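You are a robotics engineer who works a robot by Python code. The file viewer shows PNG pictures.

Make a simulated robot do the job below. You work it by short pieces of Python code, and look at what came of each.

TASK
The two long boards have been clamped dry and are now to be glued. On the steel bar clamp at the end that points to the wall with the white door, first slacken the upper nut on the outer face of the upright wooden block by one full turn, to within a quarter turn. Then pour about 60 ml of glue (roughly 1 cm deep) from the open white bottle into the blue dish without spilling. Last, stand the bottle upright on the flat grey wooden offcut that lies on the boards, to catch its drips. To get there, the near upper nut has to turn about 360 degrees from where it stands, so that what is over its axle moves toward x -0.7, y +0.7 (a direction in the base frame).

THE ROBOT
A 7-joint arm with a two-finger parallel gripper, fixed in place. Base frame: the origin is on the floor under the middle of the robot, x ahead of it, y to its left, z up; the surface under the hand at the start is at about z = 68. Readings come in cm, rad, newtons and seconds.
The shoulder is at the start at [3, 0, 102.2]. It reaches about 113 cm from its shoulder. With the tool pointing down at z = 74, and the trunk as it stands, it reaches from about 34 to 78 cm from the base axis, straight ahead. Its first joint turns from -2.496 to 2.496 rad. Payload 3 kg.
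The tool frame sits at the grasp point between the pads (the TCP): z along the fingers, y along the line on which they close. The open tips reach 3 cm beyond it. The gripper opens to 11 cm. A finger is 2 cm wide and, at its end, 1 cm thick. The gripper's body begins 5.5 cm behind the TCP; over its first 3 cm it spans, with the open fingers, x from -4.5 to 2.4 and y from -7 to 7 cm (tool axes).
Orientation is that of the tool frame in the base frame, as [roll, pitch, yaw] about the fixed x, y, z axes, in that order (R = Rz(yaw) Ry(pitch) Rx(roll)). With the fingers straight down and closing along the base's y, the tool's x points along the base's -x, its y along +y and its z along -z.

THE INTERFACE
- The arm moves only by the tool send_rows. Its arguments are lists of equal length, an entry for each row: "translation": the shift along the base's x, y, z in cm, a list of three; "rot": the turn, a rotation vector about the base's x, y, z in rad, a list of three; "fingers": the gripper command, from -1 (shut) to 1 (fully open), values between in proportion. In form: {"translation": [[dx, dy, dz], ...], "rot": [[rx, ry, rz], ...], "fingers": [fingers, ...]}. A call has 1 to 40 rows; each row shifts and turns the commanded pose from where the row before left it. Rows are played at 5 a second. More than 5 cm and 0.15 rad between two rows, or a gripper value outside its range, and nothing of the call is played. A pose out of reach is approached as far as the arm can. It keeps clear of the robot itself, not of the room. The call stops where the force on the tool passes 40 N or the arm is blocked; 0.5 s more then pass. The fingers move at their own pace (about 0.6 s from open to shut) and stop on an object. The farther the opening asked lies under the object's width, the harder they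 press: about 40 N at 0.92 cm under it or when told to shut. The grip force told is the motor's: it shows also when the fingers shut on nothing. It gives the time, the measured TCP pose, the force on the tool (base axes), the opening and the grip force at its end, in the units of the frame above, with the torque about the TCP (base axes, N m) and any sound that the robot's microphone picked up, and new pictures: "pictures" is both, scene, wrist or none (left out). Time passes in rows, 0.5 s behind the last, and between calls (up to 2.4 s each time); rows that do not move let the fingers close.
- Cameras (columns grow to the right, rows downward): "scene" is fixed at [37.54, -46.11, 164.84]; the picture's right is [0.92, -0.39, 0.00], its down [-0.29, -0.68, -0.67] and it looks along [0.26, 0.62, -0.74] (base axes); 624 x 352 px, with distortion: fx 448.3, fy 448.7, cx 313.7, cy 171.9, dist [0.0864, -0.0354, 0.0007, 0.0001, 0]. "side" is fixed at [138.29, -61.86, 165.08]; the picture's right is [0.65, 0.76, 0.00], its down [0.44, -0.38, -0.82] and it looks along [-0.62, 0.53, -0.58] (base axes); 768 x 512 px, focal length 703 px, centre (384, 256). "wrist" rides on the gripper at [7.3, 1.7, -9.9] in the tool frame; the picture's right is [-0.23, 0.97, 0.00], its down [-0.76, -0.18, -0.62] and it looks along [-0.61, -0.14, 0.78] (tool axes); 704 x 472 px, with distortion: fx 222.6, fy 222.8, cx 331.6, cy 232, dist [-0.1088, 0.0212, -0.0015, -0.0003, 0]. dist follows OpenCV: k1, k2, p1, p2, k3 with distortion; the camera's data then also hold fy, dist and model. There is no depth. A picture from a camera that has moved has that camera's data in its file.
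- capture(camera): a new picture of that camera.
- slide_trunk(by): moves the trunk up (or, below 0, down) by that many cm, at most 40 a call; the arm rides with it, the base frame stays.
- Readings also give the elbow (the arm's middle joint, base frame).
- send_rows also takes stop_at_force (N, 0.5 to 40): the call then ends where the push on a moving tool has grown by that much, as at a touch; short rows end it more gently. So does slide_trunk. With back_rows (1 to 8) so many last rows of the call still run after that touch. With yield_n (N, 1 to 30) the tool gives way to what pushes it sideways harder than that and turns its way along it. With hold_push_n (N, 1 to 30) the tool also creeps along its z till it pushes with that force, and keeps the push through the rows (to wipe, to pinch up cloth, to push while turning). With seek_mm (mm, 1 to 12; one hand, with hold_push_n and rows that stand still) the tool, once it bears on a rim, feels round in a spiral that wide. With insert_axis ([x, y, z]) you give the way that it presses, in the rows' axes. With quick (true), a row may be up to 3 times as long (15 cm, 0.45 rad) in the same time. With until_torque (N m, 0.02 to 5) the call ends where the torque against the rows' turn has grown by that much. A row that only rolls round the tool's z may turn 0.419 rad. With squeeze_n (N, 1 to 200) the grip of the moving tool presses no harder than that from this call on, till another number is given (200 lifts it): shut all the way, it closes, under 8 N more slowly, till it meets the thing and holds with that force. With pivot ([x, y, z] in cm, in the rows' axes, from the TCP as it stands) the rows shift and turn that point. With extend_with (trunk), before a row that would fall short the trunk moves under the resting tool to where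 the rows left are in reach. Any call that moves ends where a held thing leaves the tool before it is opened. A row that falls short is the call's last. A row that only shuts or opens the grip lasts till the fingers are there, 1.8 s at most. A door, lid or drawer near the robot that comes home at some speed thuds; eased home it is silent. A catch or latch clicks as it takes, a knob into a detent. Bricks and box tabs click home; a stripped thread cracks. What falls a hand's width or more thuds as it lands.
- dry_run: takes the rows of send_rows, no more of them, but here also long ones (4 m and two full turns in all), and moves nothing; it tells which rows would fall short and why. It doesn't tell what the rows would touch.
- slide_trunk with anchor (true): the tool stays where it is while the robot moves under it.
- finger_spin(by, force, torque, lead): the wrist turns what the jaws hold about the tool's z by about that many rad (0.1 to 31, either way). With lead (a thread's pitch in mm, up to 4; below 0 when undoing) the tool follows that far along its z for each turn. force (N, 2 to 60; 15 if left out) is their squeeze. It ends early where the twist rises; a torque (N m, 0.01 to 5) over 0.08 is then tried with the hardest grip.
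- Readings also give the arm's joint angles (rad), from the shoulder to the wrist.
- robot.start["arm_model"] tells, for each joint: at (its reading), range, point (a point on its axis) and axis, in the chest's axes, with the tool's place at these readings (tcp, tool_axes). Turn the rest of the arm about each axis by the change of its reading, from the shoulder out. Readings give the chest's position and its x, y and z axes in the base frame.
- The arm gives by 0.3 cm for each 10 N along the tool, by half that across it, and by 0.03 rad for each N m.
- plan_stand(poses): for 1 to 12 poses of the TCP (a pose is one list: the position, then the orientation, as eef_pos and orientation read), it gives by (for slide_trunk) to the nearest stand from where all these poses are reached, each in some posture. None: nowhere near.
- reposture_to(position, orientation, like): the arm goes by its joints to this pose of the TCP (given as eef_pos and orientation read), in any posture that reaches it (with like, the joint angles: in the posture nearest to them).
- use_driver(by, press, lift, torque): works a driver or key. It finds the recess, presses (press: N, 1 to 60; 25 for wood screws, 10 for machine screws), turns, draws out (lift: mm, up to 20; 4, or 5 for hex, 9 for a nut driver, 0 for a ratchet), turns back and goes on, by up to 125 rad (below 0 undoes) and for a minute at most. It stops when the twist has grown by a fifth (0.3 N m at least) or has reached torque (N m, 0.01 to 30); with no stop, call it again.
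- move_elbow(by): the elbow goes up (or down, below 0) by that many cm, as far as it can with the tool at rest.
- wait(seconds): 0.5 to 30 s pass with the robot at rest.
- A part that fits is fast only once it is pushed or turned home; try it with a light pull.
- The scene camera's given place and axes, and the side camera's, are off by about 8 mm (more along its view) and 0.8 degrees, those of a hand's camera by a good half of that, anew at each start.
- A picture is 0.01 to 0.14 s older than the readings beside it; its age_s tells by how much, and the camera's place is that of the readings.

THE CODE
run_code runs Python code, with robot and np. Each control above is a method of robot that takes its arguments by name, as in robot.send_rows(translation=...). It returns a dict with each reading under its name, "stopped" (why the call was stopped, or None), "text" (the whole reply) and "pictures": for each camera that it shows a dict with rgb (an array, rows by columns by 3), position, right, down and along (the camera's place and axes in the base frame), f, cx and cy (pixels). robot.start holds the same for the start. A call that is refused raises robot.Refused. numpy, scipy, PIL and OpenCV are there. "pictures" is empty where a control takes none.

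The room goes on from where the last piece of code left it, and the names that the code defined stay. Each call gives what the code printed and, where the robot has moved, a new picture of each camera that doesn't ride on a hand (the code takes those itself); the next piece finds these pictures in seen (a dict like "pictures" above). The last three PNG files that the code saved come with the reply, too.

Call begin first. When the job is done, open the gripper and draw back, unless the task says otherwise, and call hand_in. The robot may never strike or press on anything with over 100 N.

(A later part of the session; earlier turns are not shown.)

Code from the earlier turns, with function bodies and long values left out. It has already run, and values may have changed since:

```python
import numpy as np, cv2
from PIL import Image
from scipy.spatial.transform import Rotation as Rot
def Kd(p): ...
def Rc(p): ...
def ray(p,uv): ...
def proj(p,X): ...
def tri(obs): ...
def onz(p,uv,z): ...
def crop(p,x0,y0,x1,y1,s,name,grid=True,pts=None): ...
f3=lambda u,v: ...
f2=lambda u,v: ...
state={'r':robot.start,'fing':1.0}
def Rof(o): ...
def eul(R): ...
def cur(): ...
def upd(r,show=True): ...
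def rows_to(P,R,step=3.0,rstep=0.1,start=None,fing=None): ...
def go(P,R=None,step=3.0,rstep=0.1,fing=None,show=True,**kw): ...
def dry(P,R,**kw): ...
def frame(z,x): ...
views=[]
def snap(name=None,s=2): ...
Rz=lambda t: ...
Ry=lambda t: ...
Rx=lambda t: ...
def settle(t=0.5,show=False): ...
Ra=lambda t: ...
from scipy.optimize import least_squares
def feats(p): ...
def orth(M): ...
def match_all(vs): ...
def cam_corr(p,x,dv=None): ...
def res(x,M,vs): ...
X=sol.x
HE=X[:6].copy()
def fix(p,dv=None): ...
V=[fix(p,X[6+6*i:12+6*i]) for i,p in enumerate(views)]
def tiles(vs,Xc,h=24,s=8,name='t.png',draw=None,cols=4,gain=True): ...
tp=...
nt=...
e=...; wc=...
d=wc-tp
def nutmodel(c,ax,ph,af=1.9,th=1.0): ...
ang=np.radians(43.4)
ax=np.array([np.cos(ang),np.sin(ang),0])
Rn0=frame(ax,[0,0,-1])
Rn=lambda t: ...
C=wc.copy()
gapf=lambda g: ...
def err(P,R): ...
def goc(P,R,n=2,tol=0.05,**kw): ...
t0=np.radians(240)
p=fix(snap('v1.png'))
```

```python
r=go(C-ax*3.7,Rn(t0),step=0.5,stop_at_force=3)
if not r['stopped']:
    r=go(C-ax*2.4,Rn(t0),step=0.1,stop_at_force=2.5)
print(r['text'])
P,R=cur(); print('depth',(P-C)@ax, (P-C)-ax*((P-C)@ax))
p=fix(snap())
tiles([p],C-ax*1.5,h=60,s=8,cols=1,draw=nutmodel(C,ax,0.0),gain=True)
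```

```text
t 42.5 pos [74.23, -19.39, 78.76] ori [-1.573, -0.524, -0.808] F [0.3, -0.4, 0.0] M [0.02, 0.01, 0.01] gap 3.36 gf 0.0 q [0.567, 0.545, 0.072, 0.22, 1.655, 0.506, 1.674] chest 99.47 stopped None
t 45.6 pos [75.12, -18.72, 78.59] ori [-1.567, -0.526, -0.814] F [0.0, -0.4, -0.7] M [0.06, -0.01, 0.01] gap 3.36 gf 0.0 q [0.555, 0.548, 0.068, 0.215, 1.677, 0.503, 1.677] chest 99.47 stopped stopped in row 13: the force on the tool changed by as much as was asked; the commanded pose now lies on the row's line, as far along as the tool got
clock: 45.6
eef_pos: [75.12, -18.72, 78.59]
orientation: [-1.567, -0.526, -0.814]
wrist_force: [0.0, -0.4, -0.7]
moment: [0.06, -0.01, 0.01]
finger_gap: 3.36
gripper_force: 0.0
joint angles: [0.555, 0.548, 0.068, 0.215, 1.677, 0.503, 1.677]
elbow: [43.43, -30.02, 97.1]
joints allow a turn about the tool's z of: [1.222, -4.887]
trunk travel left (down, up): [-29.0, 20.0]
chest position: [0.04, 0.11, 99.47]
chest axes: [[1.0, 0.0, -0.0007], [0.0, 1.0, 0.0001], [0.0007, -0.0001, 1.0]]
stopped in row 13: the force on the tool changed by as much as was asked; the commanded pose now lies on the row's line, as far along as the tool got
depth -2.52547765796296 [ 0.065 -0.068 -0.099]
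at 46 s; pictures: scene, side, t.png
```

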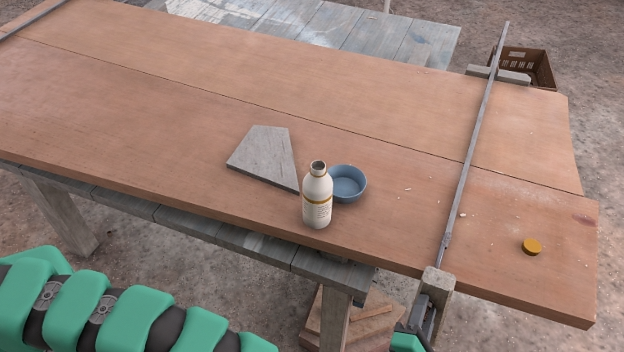

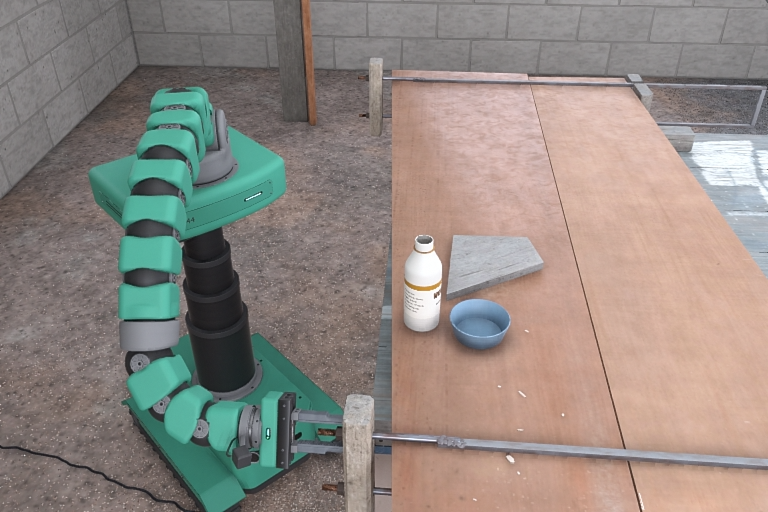

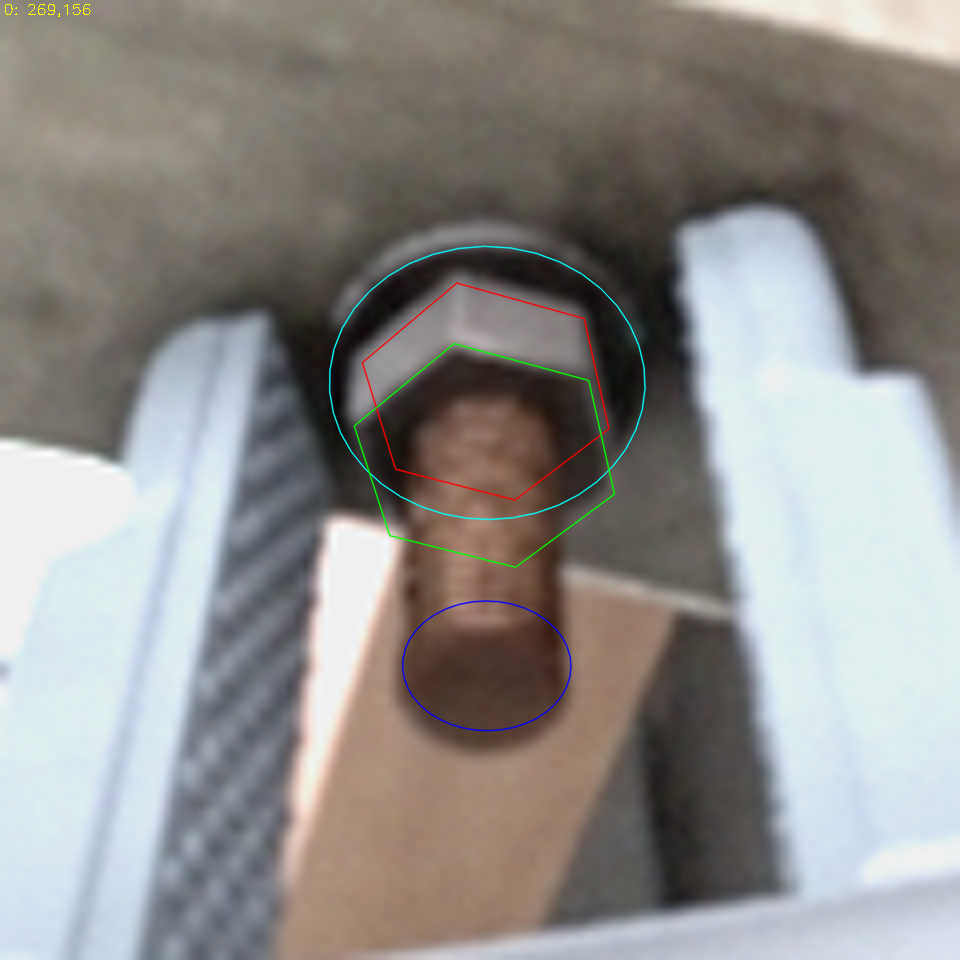

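```python
D=2.98
goc(C-ax*D,Rn(t0),step=0.3)
def still(n=3,f=None,show=True,**kw):
    if f is not None: state['fing']=f
    return upd(robot.send_rows(translation=[[0,0,0]]*n,rot=[[0,0,0]]*n,fingers=[state['fing']]*n,**kw),show)
still(5,-1,squeeze_n=15)
P,R=cur(); print(R.T@np.array(state['r']['wrist_force']),R.T@np.array(state['r']['moment']),*err(C-ax*D,Rn(t0)))
p=fix(snap())
tiles([p],C-ax*1.5,h=60,s=8,cols=1,draw=nutmodel(C,ax,0.0),gain=True)
```

```text
t 47.5 pos [74.65, -18.86, 78.59] ori [-1.569, -0.522, -0.813] F [-0.4, -0.3, -0.4] M [0.01, 0.0, 0.01] gap 3.36 gf 0.1 q [0.557, 0.546, 0.072, 0.218, 1.67, 0.504, 1.676] chest 99.47 stopped None
  err [-0.075  0.104 -0.099] [ 0.002 -0.     0.001]
t 49.7 pos [74.67, -18.86, 78.6] ori [-1.567, -0.529, -0.818] F [1.8, -1.8, 0.0] M [-0.02, 0.04, -0.02] gap 1.86 gf 12.3 q [0.555, 0.546, 0.072, 0.218, 1.672, 0.504, 1.669] chest 99.47 stopped None
[2.196 1.284 0.078] [-0.047 -0.004  0.013] [-0.055  0.104 -0.089] [-0.002 -0.006 -0.003]
at 50 s; pictures: scene, side, t.png
```

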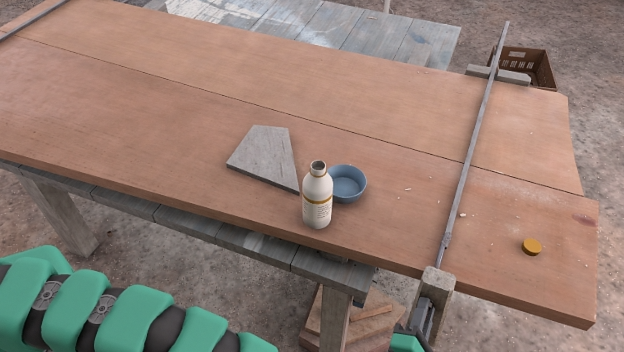

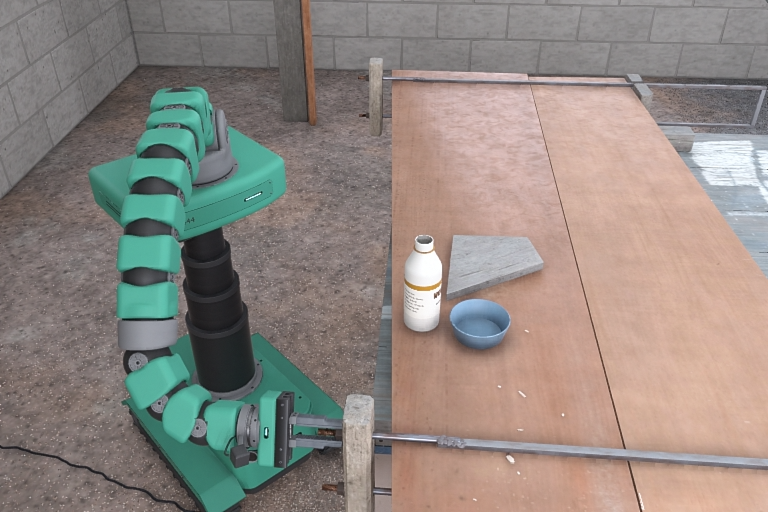

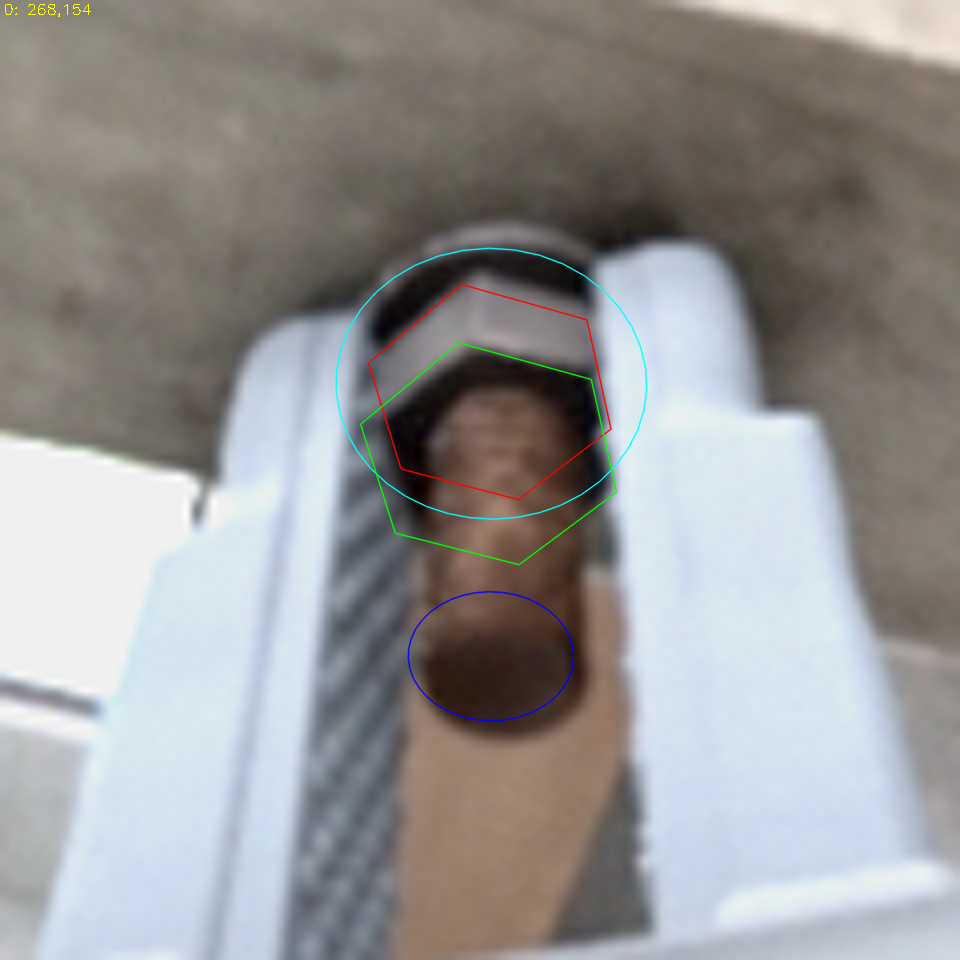

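```python
def roll_angle():
    R=cur()[1]; x=R[:,0]; return np.degrees(np.arctan2(x@Rn0[:,1],x@Rn0[:,0]))%360
def rep():
    P,R=cur(); r=state['r']
    print('roll %.1f'%roll_angle(),'gap',r['finger_gap'],'gf',r['gripper_force'],'Ft',R.T@np.array(r['wrist_force']),'Mt',R.T@np.array(r['moment']),'off',Rn0.T@(P-C),'q7',r['joint angles'][6],r['stopped'],[l for l in r['text'].split('\n') if 'sound' in l or 'heard' in l])
def turn(deg,n,lead=0.175,**kw):
    th=np.radians(deg)
    r=robot.send_rows(translation=[(ax*lead*deg/360/n).tolist()]*n,rot=[(ax*th/n).tolist()]*n,fingers=[state['fing']]*n,**kw)
    upd(r,False); rep(); return r
still(4,-1,squeeze_n=200,show=False); rep()
for i in range(3):
    r=turn(-10,4,until_torque=1.5)
    if r['stopped'] or r['finger_gap']>1.98: break
p=fix(snap())
tiles([p],C-ax*1.5,h=60,s=8,cols=1,draw=nutmodel(C,ax,np.radians(roll_angle()-240)),gain=True)
```

```text
roll 239.7 gap 1.78 gf 40.3 Ft [ 1.851  0.619 -0.011] Mt [ 0.228  0.087 -0.007] off [ 0.089  0.12  -2.956] q7 1.669 None []
roll 230.0 gap 1.78 gf 40.2 Ft [-0.205 -0.174 -0.573] Mt [0.161 0.148 0.027] off [ 0.089  0.12  -2.956] q7 1.508 None []
roll 220.0 gap 1.78 gf 39.3 Ft [ 1.806  1.837 -0.779] Mt [-0.146 -0.08  -0.004] off [ 0.089  0.113 -2.963] q7 1.333 None []
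roll 210.0 gap 1.78 gf 40.2 Ft [0.25  1.237 0.242] Mt [-0.016  0.213  0.025] off [ 0.099  0.113 -2.963] q7 1.159 None []
at 54 s; pictures: scene, side, t.png
```

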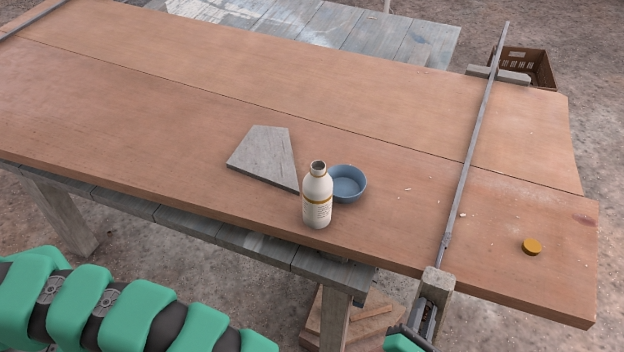

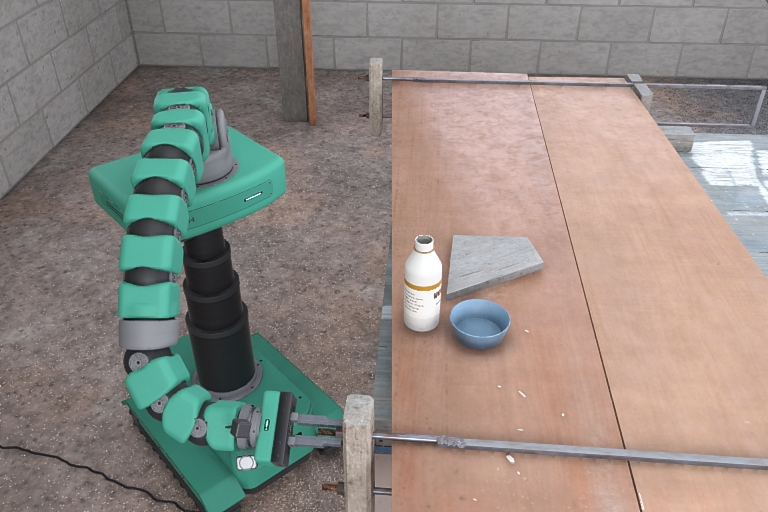

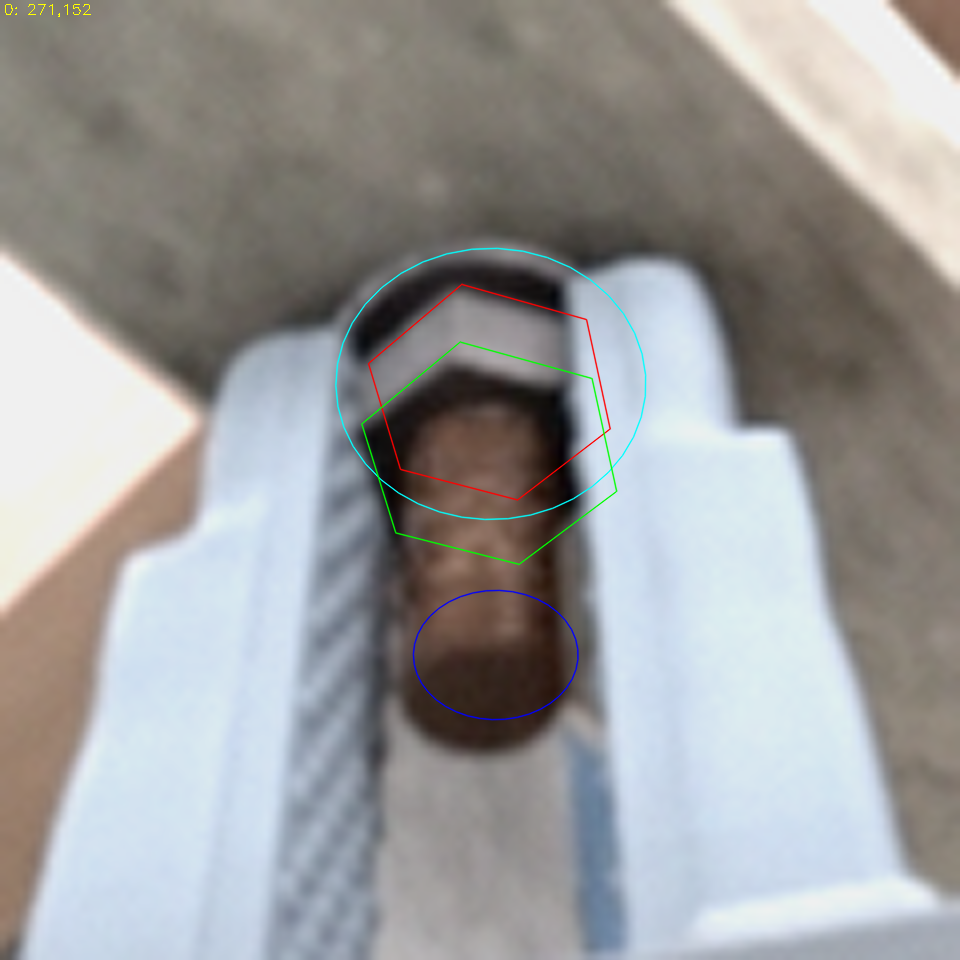

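```python
ps=[]
for i in range(5):
    r=turn(-30,6,until_torque=1.0)
    ps.append(fix(snap()))
    if r['stopped'] or r['finger_gap']>1.95 or np.linalg.norm(r['wrist_force'])>15: break
tiles(ps,C-ax*1.5,h=40,s=6,cols=3,gain=True)
```

```text
roll 179.6 gap 1.78 gf 39.8 Ft [ 0.225 -3.605 -0.005] Mt [-0.061  0.169  0.004] off [ 0.089  0.091 -2.983] q7 0.651 None []
roll 149.8 gap 1.78 gf 39.7 Ft [ 0.628 -1.085 -0.877] Mt [-0.044  0.195  0.025] off [ 0.079  0.084 -2.99 ] q7 0.147 None []
roll 119.9 gap 1.78 gf 39.5 Ft [-1.479  1.19  -1.366] Mt [-0.091  0.168  0.011] off [-0.021  0.007 -2.967] q7 -0.367 None []
roll 89.9 gap 1.78 gf 40.1 Ft [ 0.51   0.194 -2.136] Mt [-0.079  0.14  -0.02 ] off [-0.031  0.049 -2.982] q7 -0.84 None []
roll 59.6 gap 1.78 gf 39.9 Ft [-2.344 -0.565 -1.489] Mt [-0.01   0.076  0.056] off [-0.031  0.014 -2.974] q7 -1.372 None []
at 62 s; pictures: scene, side, t.png
```

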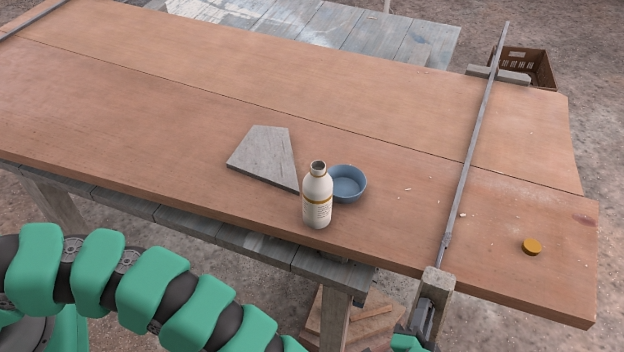

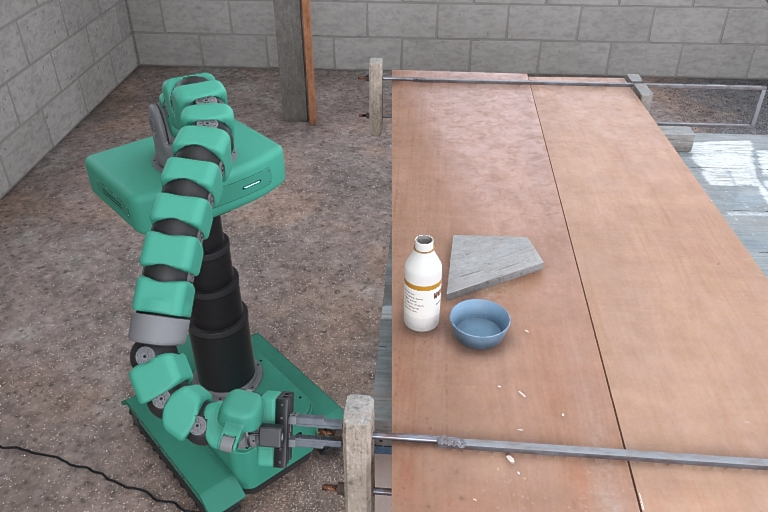

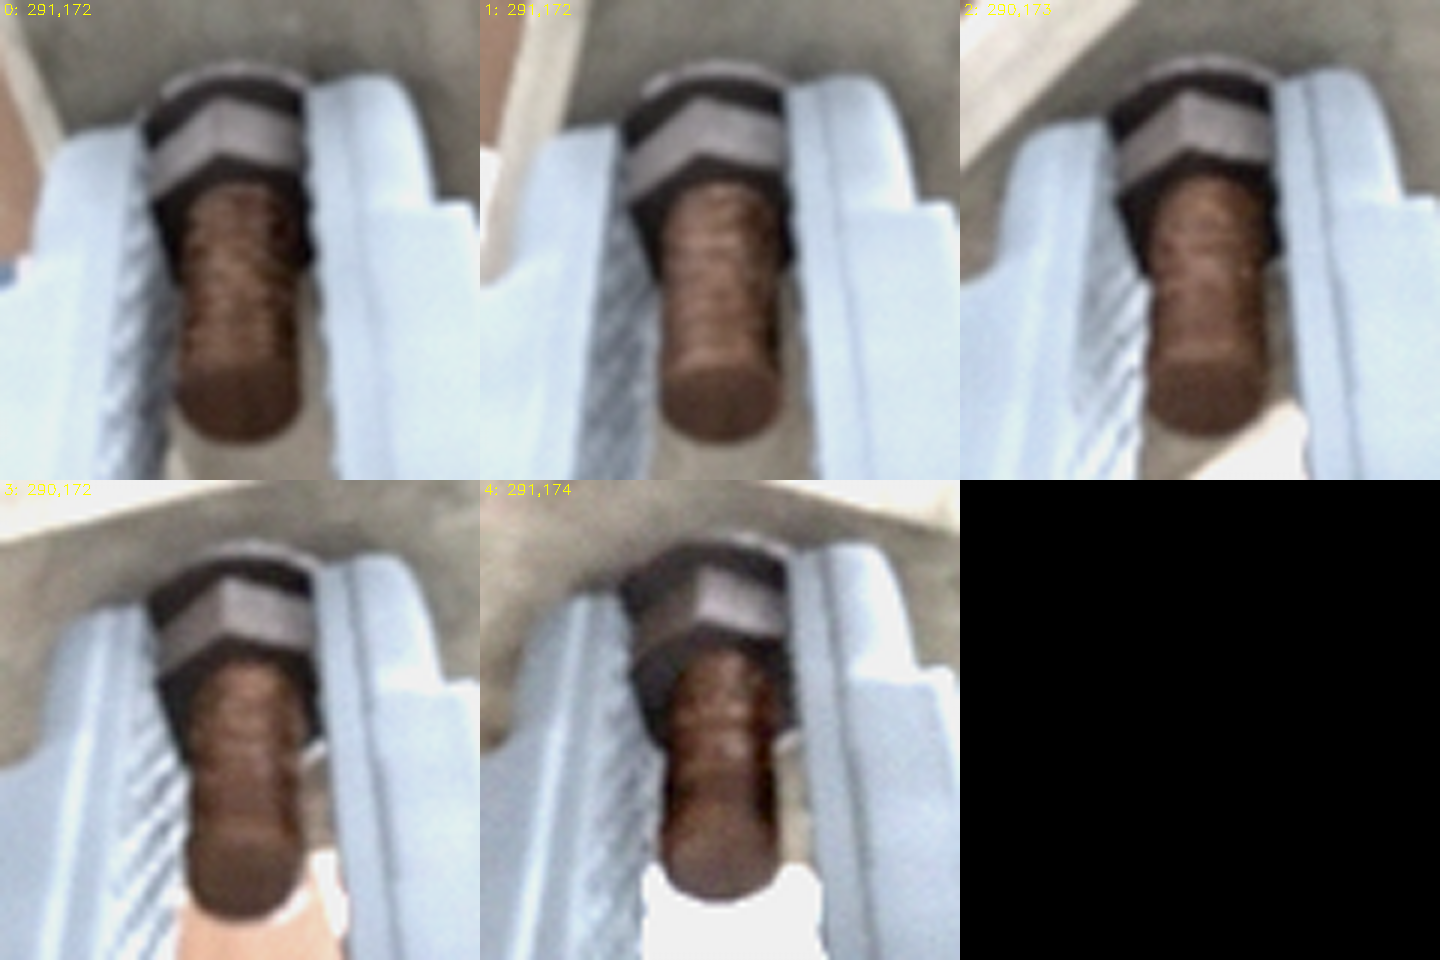

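```python
still(4,gapf(3.8),show=False); rep()
go(C-ax*3.3,Rn(np.radians(60)),step=0.3,show=False); rep()
ps=[fix(snap())]
for i in range(3):
    r=turn(60,8,lead=0,until_torque=0.15)
    ps.append(fix(snap()))
    if r['stopped']: break
goc(C-ax*3.03,Rn(t0),step=0.3); rep()
ps.append(fix(snap()))
tiles(ps,C-ax*1.5,h=40,s=6,cols=3,gain=True,draw=nutmodel(C,ax,0)[1:3])
```

```text
roll 59.7 gap 3.78 gf 0.0 Ft [-0.194 -0.229  0.008] Mt [-0.001 -0.012  0.007] off [ 0.029  0.131 -2.836] q7 -1.372 None []
roll 60.1 gap 3.78 gf 0.1 Ft [ 0.17  -0.482 -0.774] Mt [-0.027  0.031 -0.021] off [-0.111 -0.111 -3.395] q7 -1.361 None []
roll 120.2 gap 3.78 gf 0.0 Ft [ 0.661 -0.269 -0.018] Mt [ 0.022  0.01  -0.   ] off [ 0.019 -0.175 -3.4  ] q7 -0.389 None []
roll 180.2 gap 3.78 gf 0.1 Ft [-0.001  1.036  0.947] Mt [-0.01  0.   -0.  ] off [-0.121  0.023 -3.392] q7 0.642 None []
roll 240.3 gap 3.78 gf 0.1 Ft [0.069 0.154 0.146] Mt [-0.01  -0.04  -0.001] off [-0.041 -0.105 -3.402] q7 1.682 None []
t 72.0 pos [74.71, -19.07, 78.67] ori [-1.562, -0.525, -0.814] F [0.5, 0.0, 0.4] M [0.01, 0.0, 0.0] gap 3.78 gf 0.1 q [0.592, 0.576, 0.045, 0.19, 1.686, 0.504, 1.691] chest 102.35 stopped None
  err [ 0.021 -0.072 -0.019] [ 0.004 -0.006  0.004]
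roll 239.9 gap 3.78 gf 0.1 Ft [ 0.498 -0.171  0.365] Mt [0.006 0.004 0.007] off [ 0.019 -0.067 -3.064] q7 1.691 None []
at 72 s; pictures: scene, side, t.png
```

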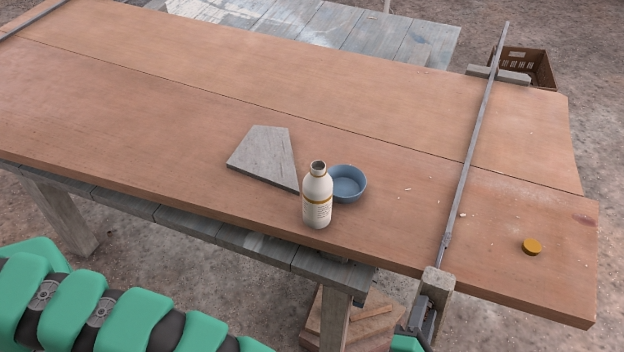

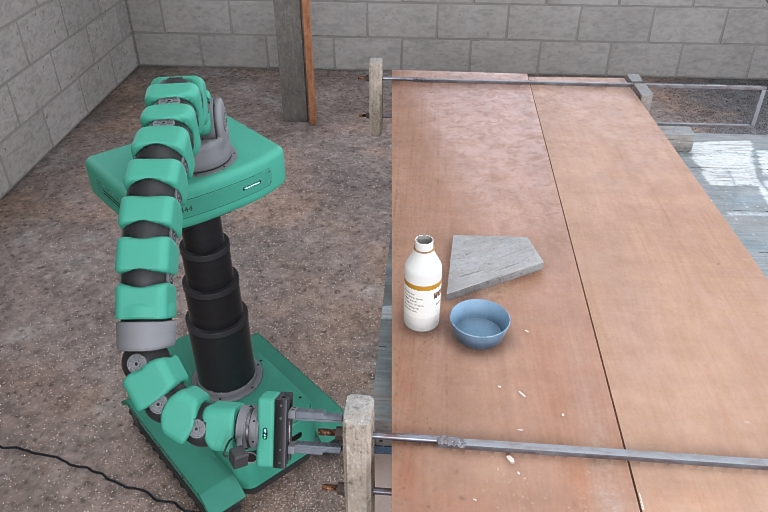

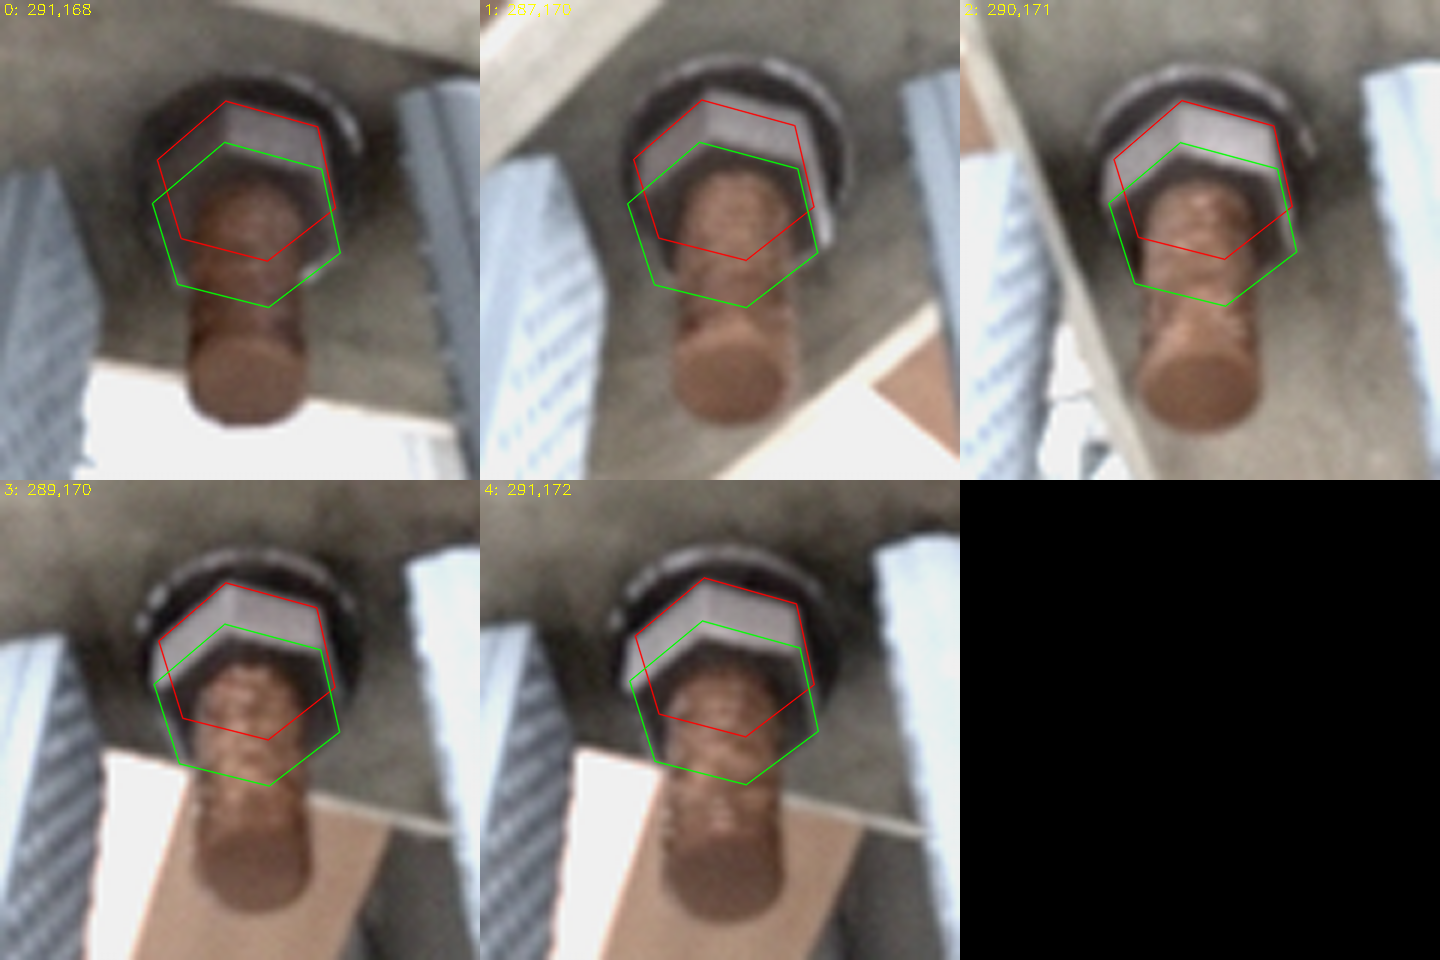

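```python
still(5,-1,squeeze_n=15,show=False); rep()
still(3,-1,squeeze_n=200,show=False); rep()
ps=[]
for i in range(5):
    r=turn(-30,6,until_torque=1.0)
    ps.append(fix(snap()))
    if r['stopped'] or r['finger_gap']>1.95 or np.linalg.norm(r['wrist_force'])>15: break
still(6,gapf(3.4),show=False); rep(); settle(1.5)
ps.append(fix(snap()))
tiles(ps,C-ax*1.5,h=40,s=6,cols=3,gain=True)
```

```text
roll 240.1 gap 1.85 gf 11.9 Ft [-2.137 -0.537 -0.057] Mt [-0.017  0.002 -0.015] off [-0.141  0.044 -2.89 ] q7 1.689 None []
roll 239.8 gap 1.79 gf 38.8 Ft [-2.603 -1.402 -0.638] Mt [ 0.092  0.123 -0.011] off [-0.141  0.037 -2.897] q7 1.686 None []
roll 210.0 gap 1.79 gf 39.6 Ft [-0.648 -1.328 -0.525] Mt [-0.153  0.015  0.005] off [-0.161  0.022 -2.911] q7 1.175 None []
roll 179.8 gap 1.79 gf 39.0 Ft [-0.387 -3.531 -0.346] Mt [0.01  0.091 0.037] off [-0.121 -0.009 -3.037] q7 0.651 None []
roll 149.9 gap 1.79 gf 38.9 Ft [ 2.592 -3.08   0.209] Mt [-0.084  0.066 -0.012] off [-0.121  0.012 -3.045] q7 0.133 None []
roll 119.8 gap 1.79 gf 39.1 Ft [ 2.083 -1.309 -0.83 ] Mt [-0.169  0.131  0.019] off [-0.101  0.032 -3.067] q7 -0.387 None []
roll 89.9 gap 1.79 gf 38.5 Ft [ 3.322 -0.694 -0.143] Mt [-0.043 -0.    -0.013] off [-0.081  0.011 -3.073] q7 -0.904 None []
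roll 89.9 gap 3.37 gf 0.1 Ft [0.286 0.002 0.135] Mt [0.021 0.02  0.006] off [-0.171  0.005 -3.038] q7 -0.902 None []
at 87 s; pictures: scene, side, t.png
```

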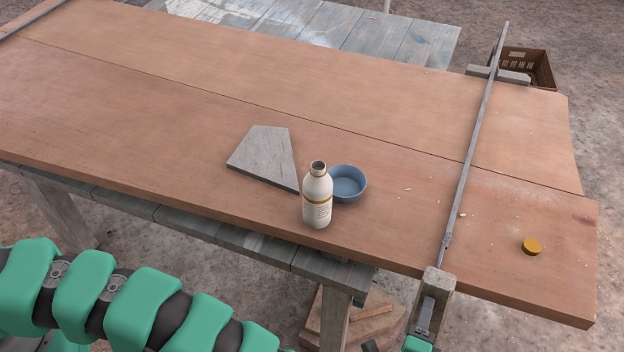

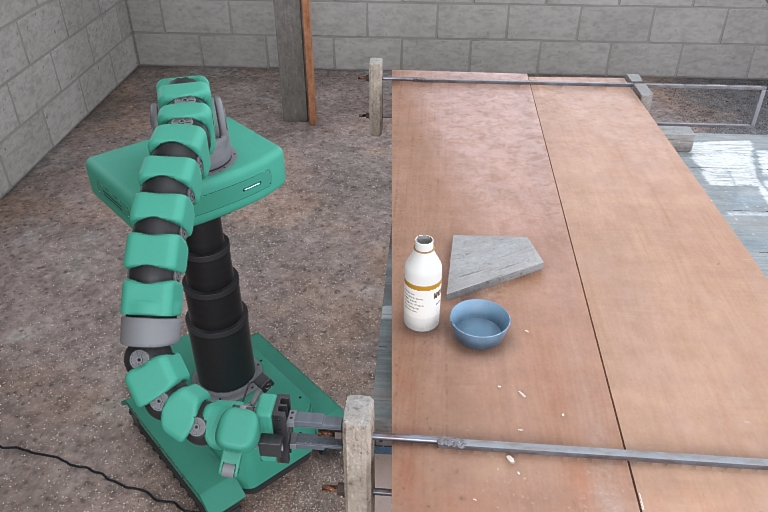

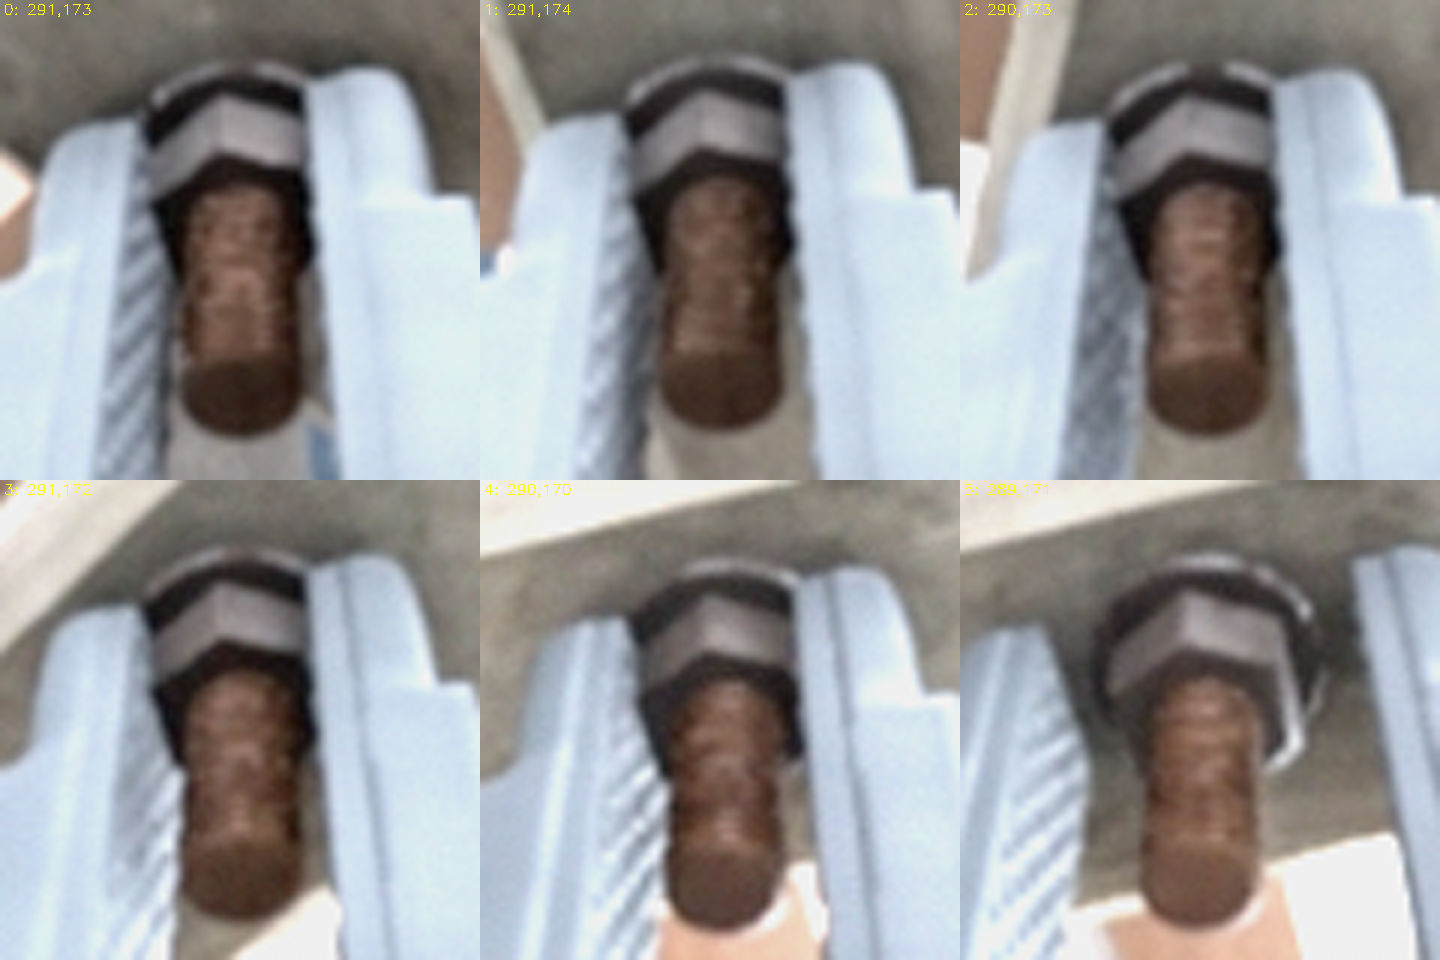

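```python
still(5,-1,squeeze_n=15,show=False); rep()
still(3,-1,squeeze_n=200,show=False); rep()
r=turn(-30,6,until_torque=1.0)
ps=[fix(snap())]
still(5,gapf(4.0),show=False); rep()
ps.append(fix(snap()))
P,R=cur()
go(P-ax*9,R,step=1.0); settle()
ps.append(fix(snap()))
tiles(ps,C-ax*1.5,h=40,s=6,cols=3,gain=True,draw=nutmodel(C,ax,0)[1:3])
```

```text
roll 89.9 gap 1.86 gf 12.1 Ft [ 2.164 -0.407 -1.249] Mt [0.1   0.081 0.039] off [-0.091  0.025 -3.059] q7 -0.904 None []
roll 89.9 gap 1.84 gf 39.6 Ft [ 2.028  0.195 -0.968] Mt [ 0.19   0.04  -0.026] off [-0.091  0.011 -3.059] q7 -0.902 None []
roll 60.0 gap 1.84 gf 40.3 Ft [ 1.824  0.466 -1.169] Mt [ 0.042 -0.045  0.   ] off [-0.041 -0.01  -3.065] q7 -1.4 None []
roll 60.0 gap 4.0 gf 0.1 Ft [ 0.151  0.432 -0.225] Mt [-0.014 -0.019 -0.006] off [-0.061 -0.166 -3.061] q7 -1.407 None []
t 95.1 pos [68.09, -25.16, 78.78] ori [1.578, 0.523, 2.329] F [-0.4, 0.0, 0.4] M [0.0, 0.0, -0.04] gap 4.0 gf 0.1 q [0.368, 0.574, 0.302, 0.192, 1.504, 0.576, -1.429] chest 102.24 stopped None
at 96 s; pictures: scene, side, t.png
```

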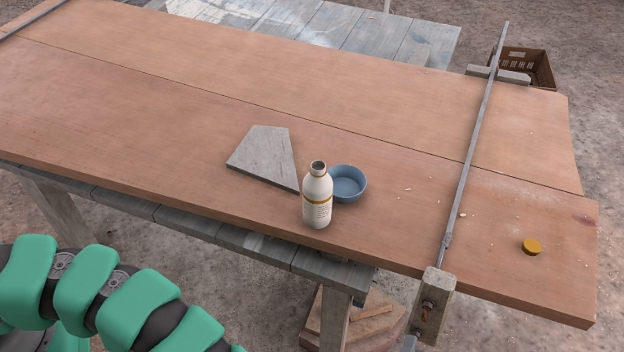

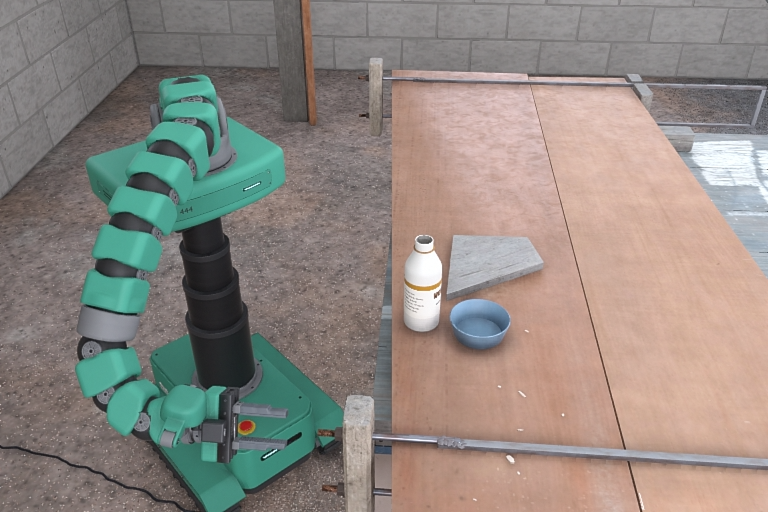

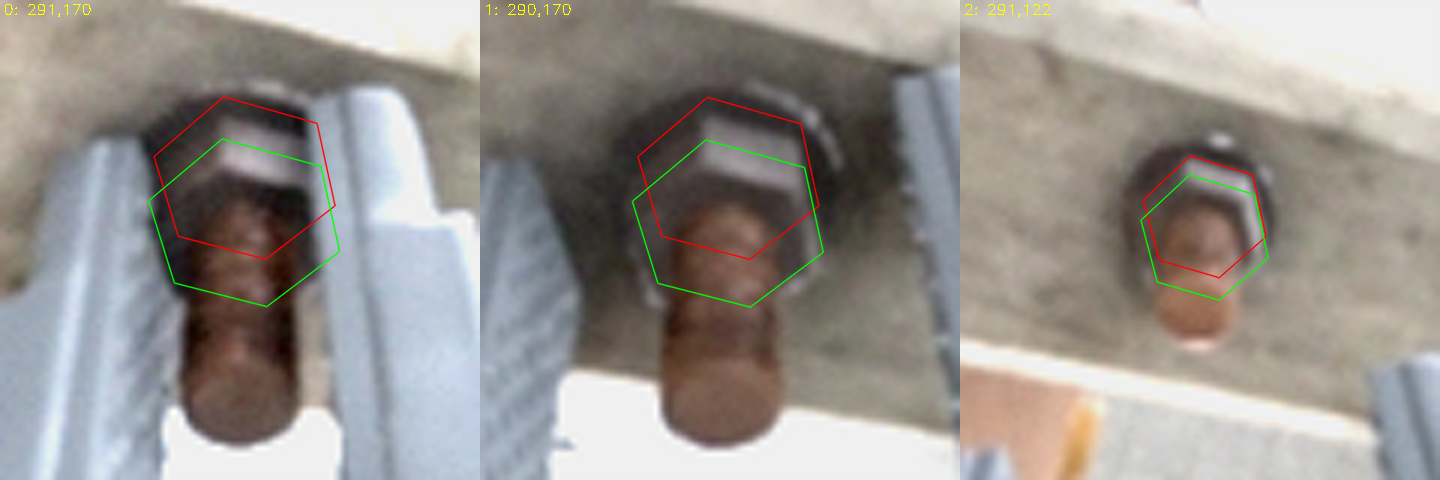

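```python
obs={'mouth':[(0,574,405),(1,659,167),(3,319,536),(4,1029,314)],
'dish':[(0,685,397),(1,759,275),(2,655,395)],
'off_tip':[(0,689,277),(1,774,105),(2,561,290),(3,556,391),(4,990,205)],
'off_b':[(0,879,33),(3,835,303),(5,1303,447),(6,1195,282)],
'off_d':[(0,946,290),(1,1095,135),(2,839,47),(3,775,517),(4,1266,223)],
'chip':[(0,758,414),(1,840,315),(2,756,356),(3,566,532)],
'chip2':[(0,641,481),(1,689,407),(2,700,491),(4,849,451)],
'chip3':[(0,660,501),(1,711,434),(2,736,497),(4,861,474)],
'corner':[(3,78,543),(5,335,502),(6,349,394),(8,276,386)],
}
W={}
for k,o in obs.items():
    W[k],e=tri([(V[i],f2(u,v)) for i,u,v in o]);print(k,W[k],e)
print('off_c',onz(V[0],f2(1015,180),W['off_d'][2]))
tiles([V[i] for i in (0,1,3,4,5,6,7,11)],np.array([64.5,11.5,87]),h=85,s=3,cols=4,gain=False,name='t.png')
```

```text
mouth [64.365 12.239 96.97 ] [0.058 0.025 0.065 0.04 ]
dish [74.047 17.853 81.283] [0.043 0.092 0.051]
off_tip [63.18  20.406 79.801] [0.084 0.014 0.158 0.122 0.076]
off_b [48.982 37.069 79.674] [0.034 0.159 0.056 0.139]
off_d [68.896 43.565 79.985] [0.09  0.063 0.035 0.093 0.045]
chip [79.714 25.079 78.392] [0.116 0.077 0.044 0.078]
chip2 [85.945 10.096 78.496] [0.027 0.043 0.028 0.018]
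chip3 [89.801 11.663 78.303] [0.078 0.044 0.02  0.06 ]
corner [106.033 -32.478  77.939] [0.18  0.072 0.169 0.102]
off_c [60.493 48.617 79.985]
at 96 s; pictures: none, as the robot has not moved
```

```python
def circ(c,r,n=60,R=np.eye(3)):
    t=np.linspace(0,2*np.pi,n+1); return np.array(c)+np.c_[r*np.cos(t),r*np.sin(t),0*t]@R.T
def blue_contour(p,c):
    im=p['rgb'].astype(np.float32); b=(im[...,2]-im[...,0])/(im.sum(2)+1)
    b=cv2.resize(b,None,fx=4,fy=4,interpolation=cv2.INTER_CUBIC)
    m=(b>0.005).astype(np.uint8); n,lab=cv2.connectedComponents(m)
    u,v=proj(p,c)[0]; l=lab[int(v*4),int(u*4)]
    cs,_=cv2.findContours((lab==l).astype(np.uint8),cv2.RETR_EXTERNAL,cv2.CHAIN_APPROX_NONE)
    return (max(cs,key=len)[:,0]+0.5)/4-0.5
cons={i:blue_contour(V[i],W['dish'])[::6] for i in (0,1,2)}
def rays(p,uv):
    K,d=Kd(p); n=cv2.undistortPointsIter(np.array(uv,float)[:,None,:],K,d,None,None,(3,100,1e-10))[:,0]
    return np.c_[n,np.ones(len(n))]@Rc(p).T
rr={i:rays(V[i],c) for i,c in cons.items()}
def f(x):
    o=[]
    for i,v in rr.items():
        q=V[i]['position']+v*((x[2]-V[i]['position'][2])/v[:,2])[:,None]
        o.append(np.linalg.norm(q[:,:2]-x[:2],axis=1)-x[3])
    return np.concatenate(o)
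s=least_squares(f,[74,18,82,5.5],loss='cauchy',f_scale=0.08);print(s.x,np.median(abs(s.fun)))
DI=s.x
dr=[(circ(DI[:3],DI[3]),(255,0,0)),(circ([DI[0],DI[1],78.5],4.3),(0,255,0))]
tiles([V[i] for i in (0,1,2,4,6,11)],DI[:3],h=50,s=5,cols=3,gain=False,name='t.png',draw=dr)
B=W['mouth'].copy()
dr=[(circ([B[0],B[1],z],r),(255,0,0)) for z,r in [(97,1.8),(94.9,1.8),(91,3.5),(88,3.5),(79,3.5),(78.1,3.2)]]
tiles([V[i] for i in (0,1,3,4,5,6,7,11)],np.array([64.4,12.2,88]),h=85,s=3,cols=3,gain=False,name='t2.png',draw=dr)
```

```text
[74.153 17.659 82.035  5.693] 0.03393131061969035
at 96 s; pictures: t.png, t2.png
```

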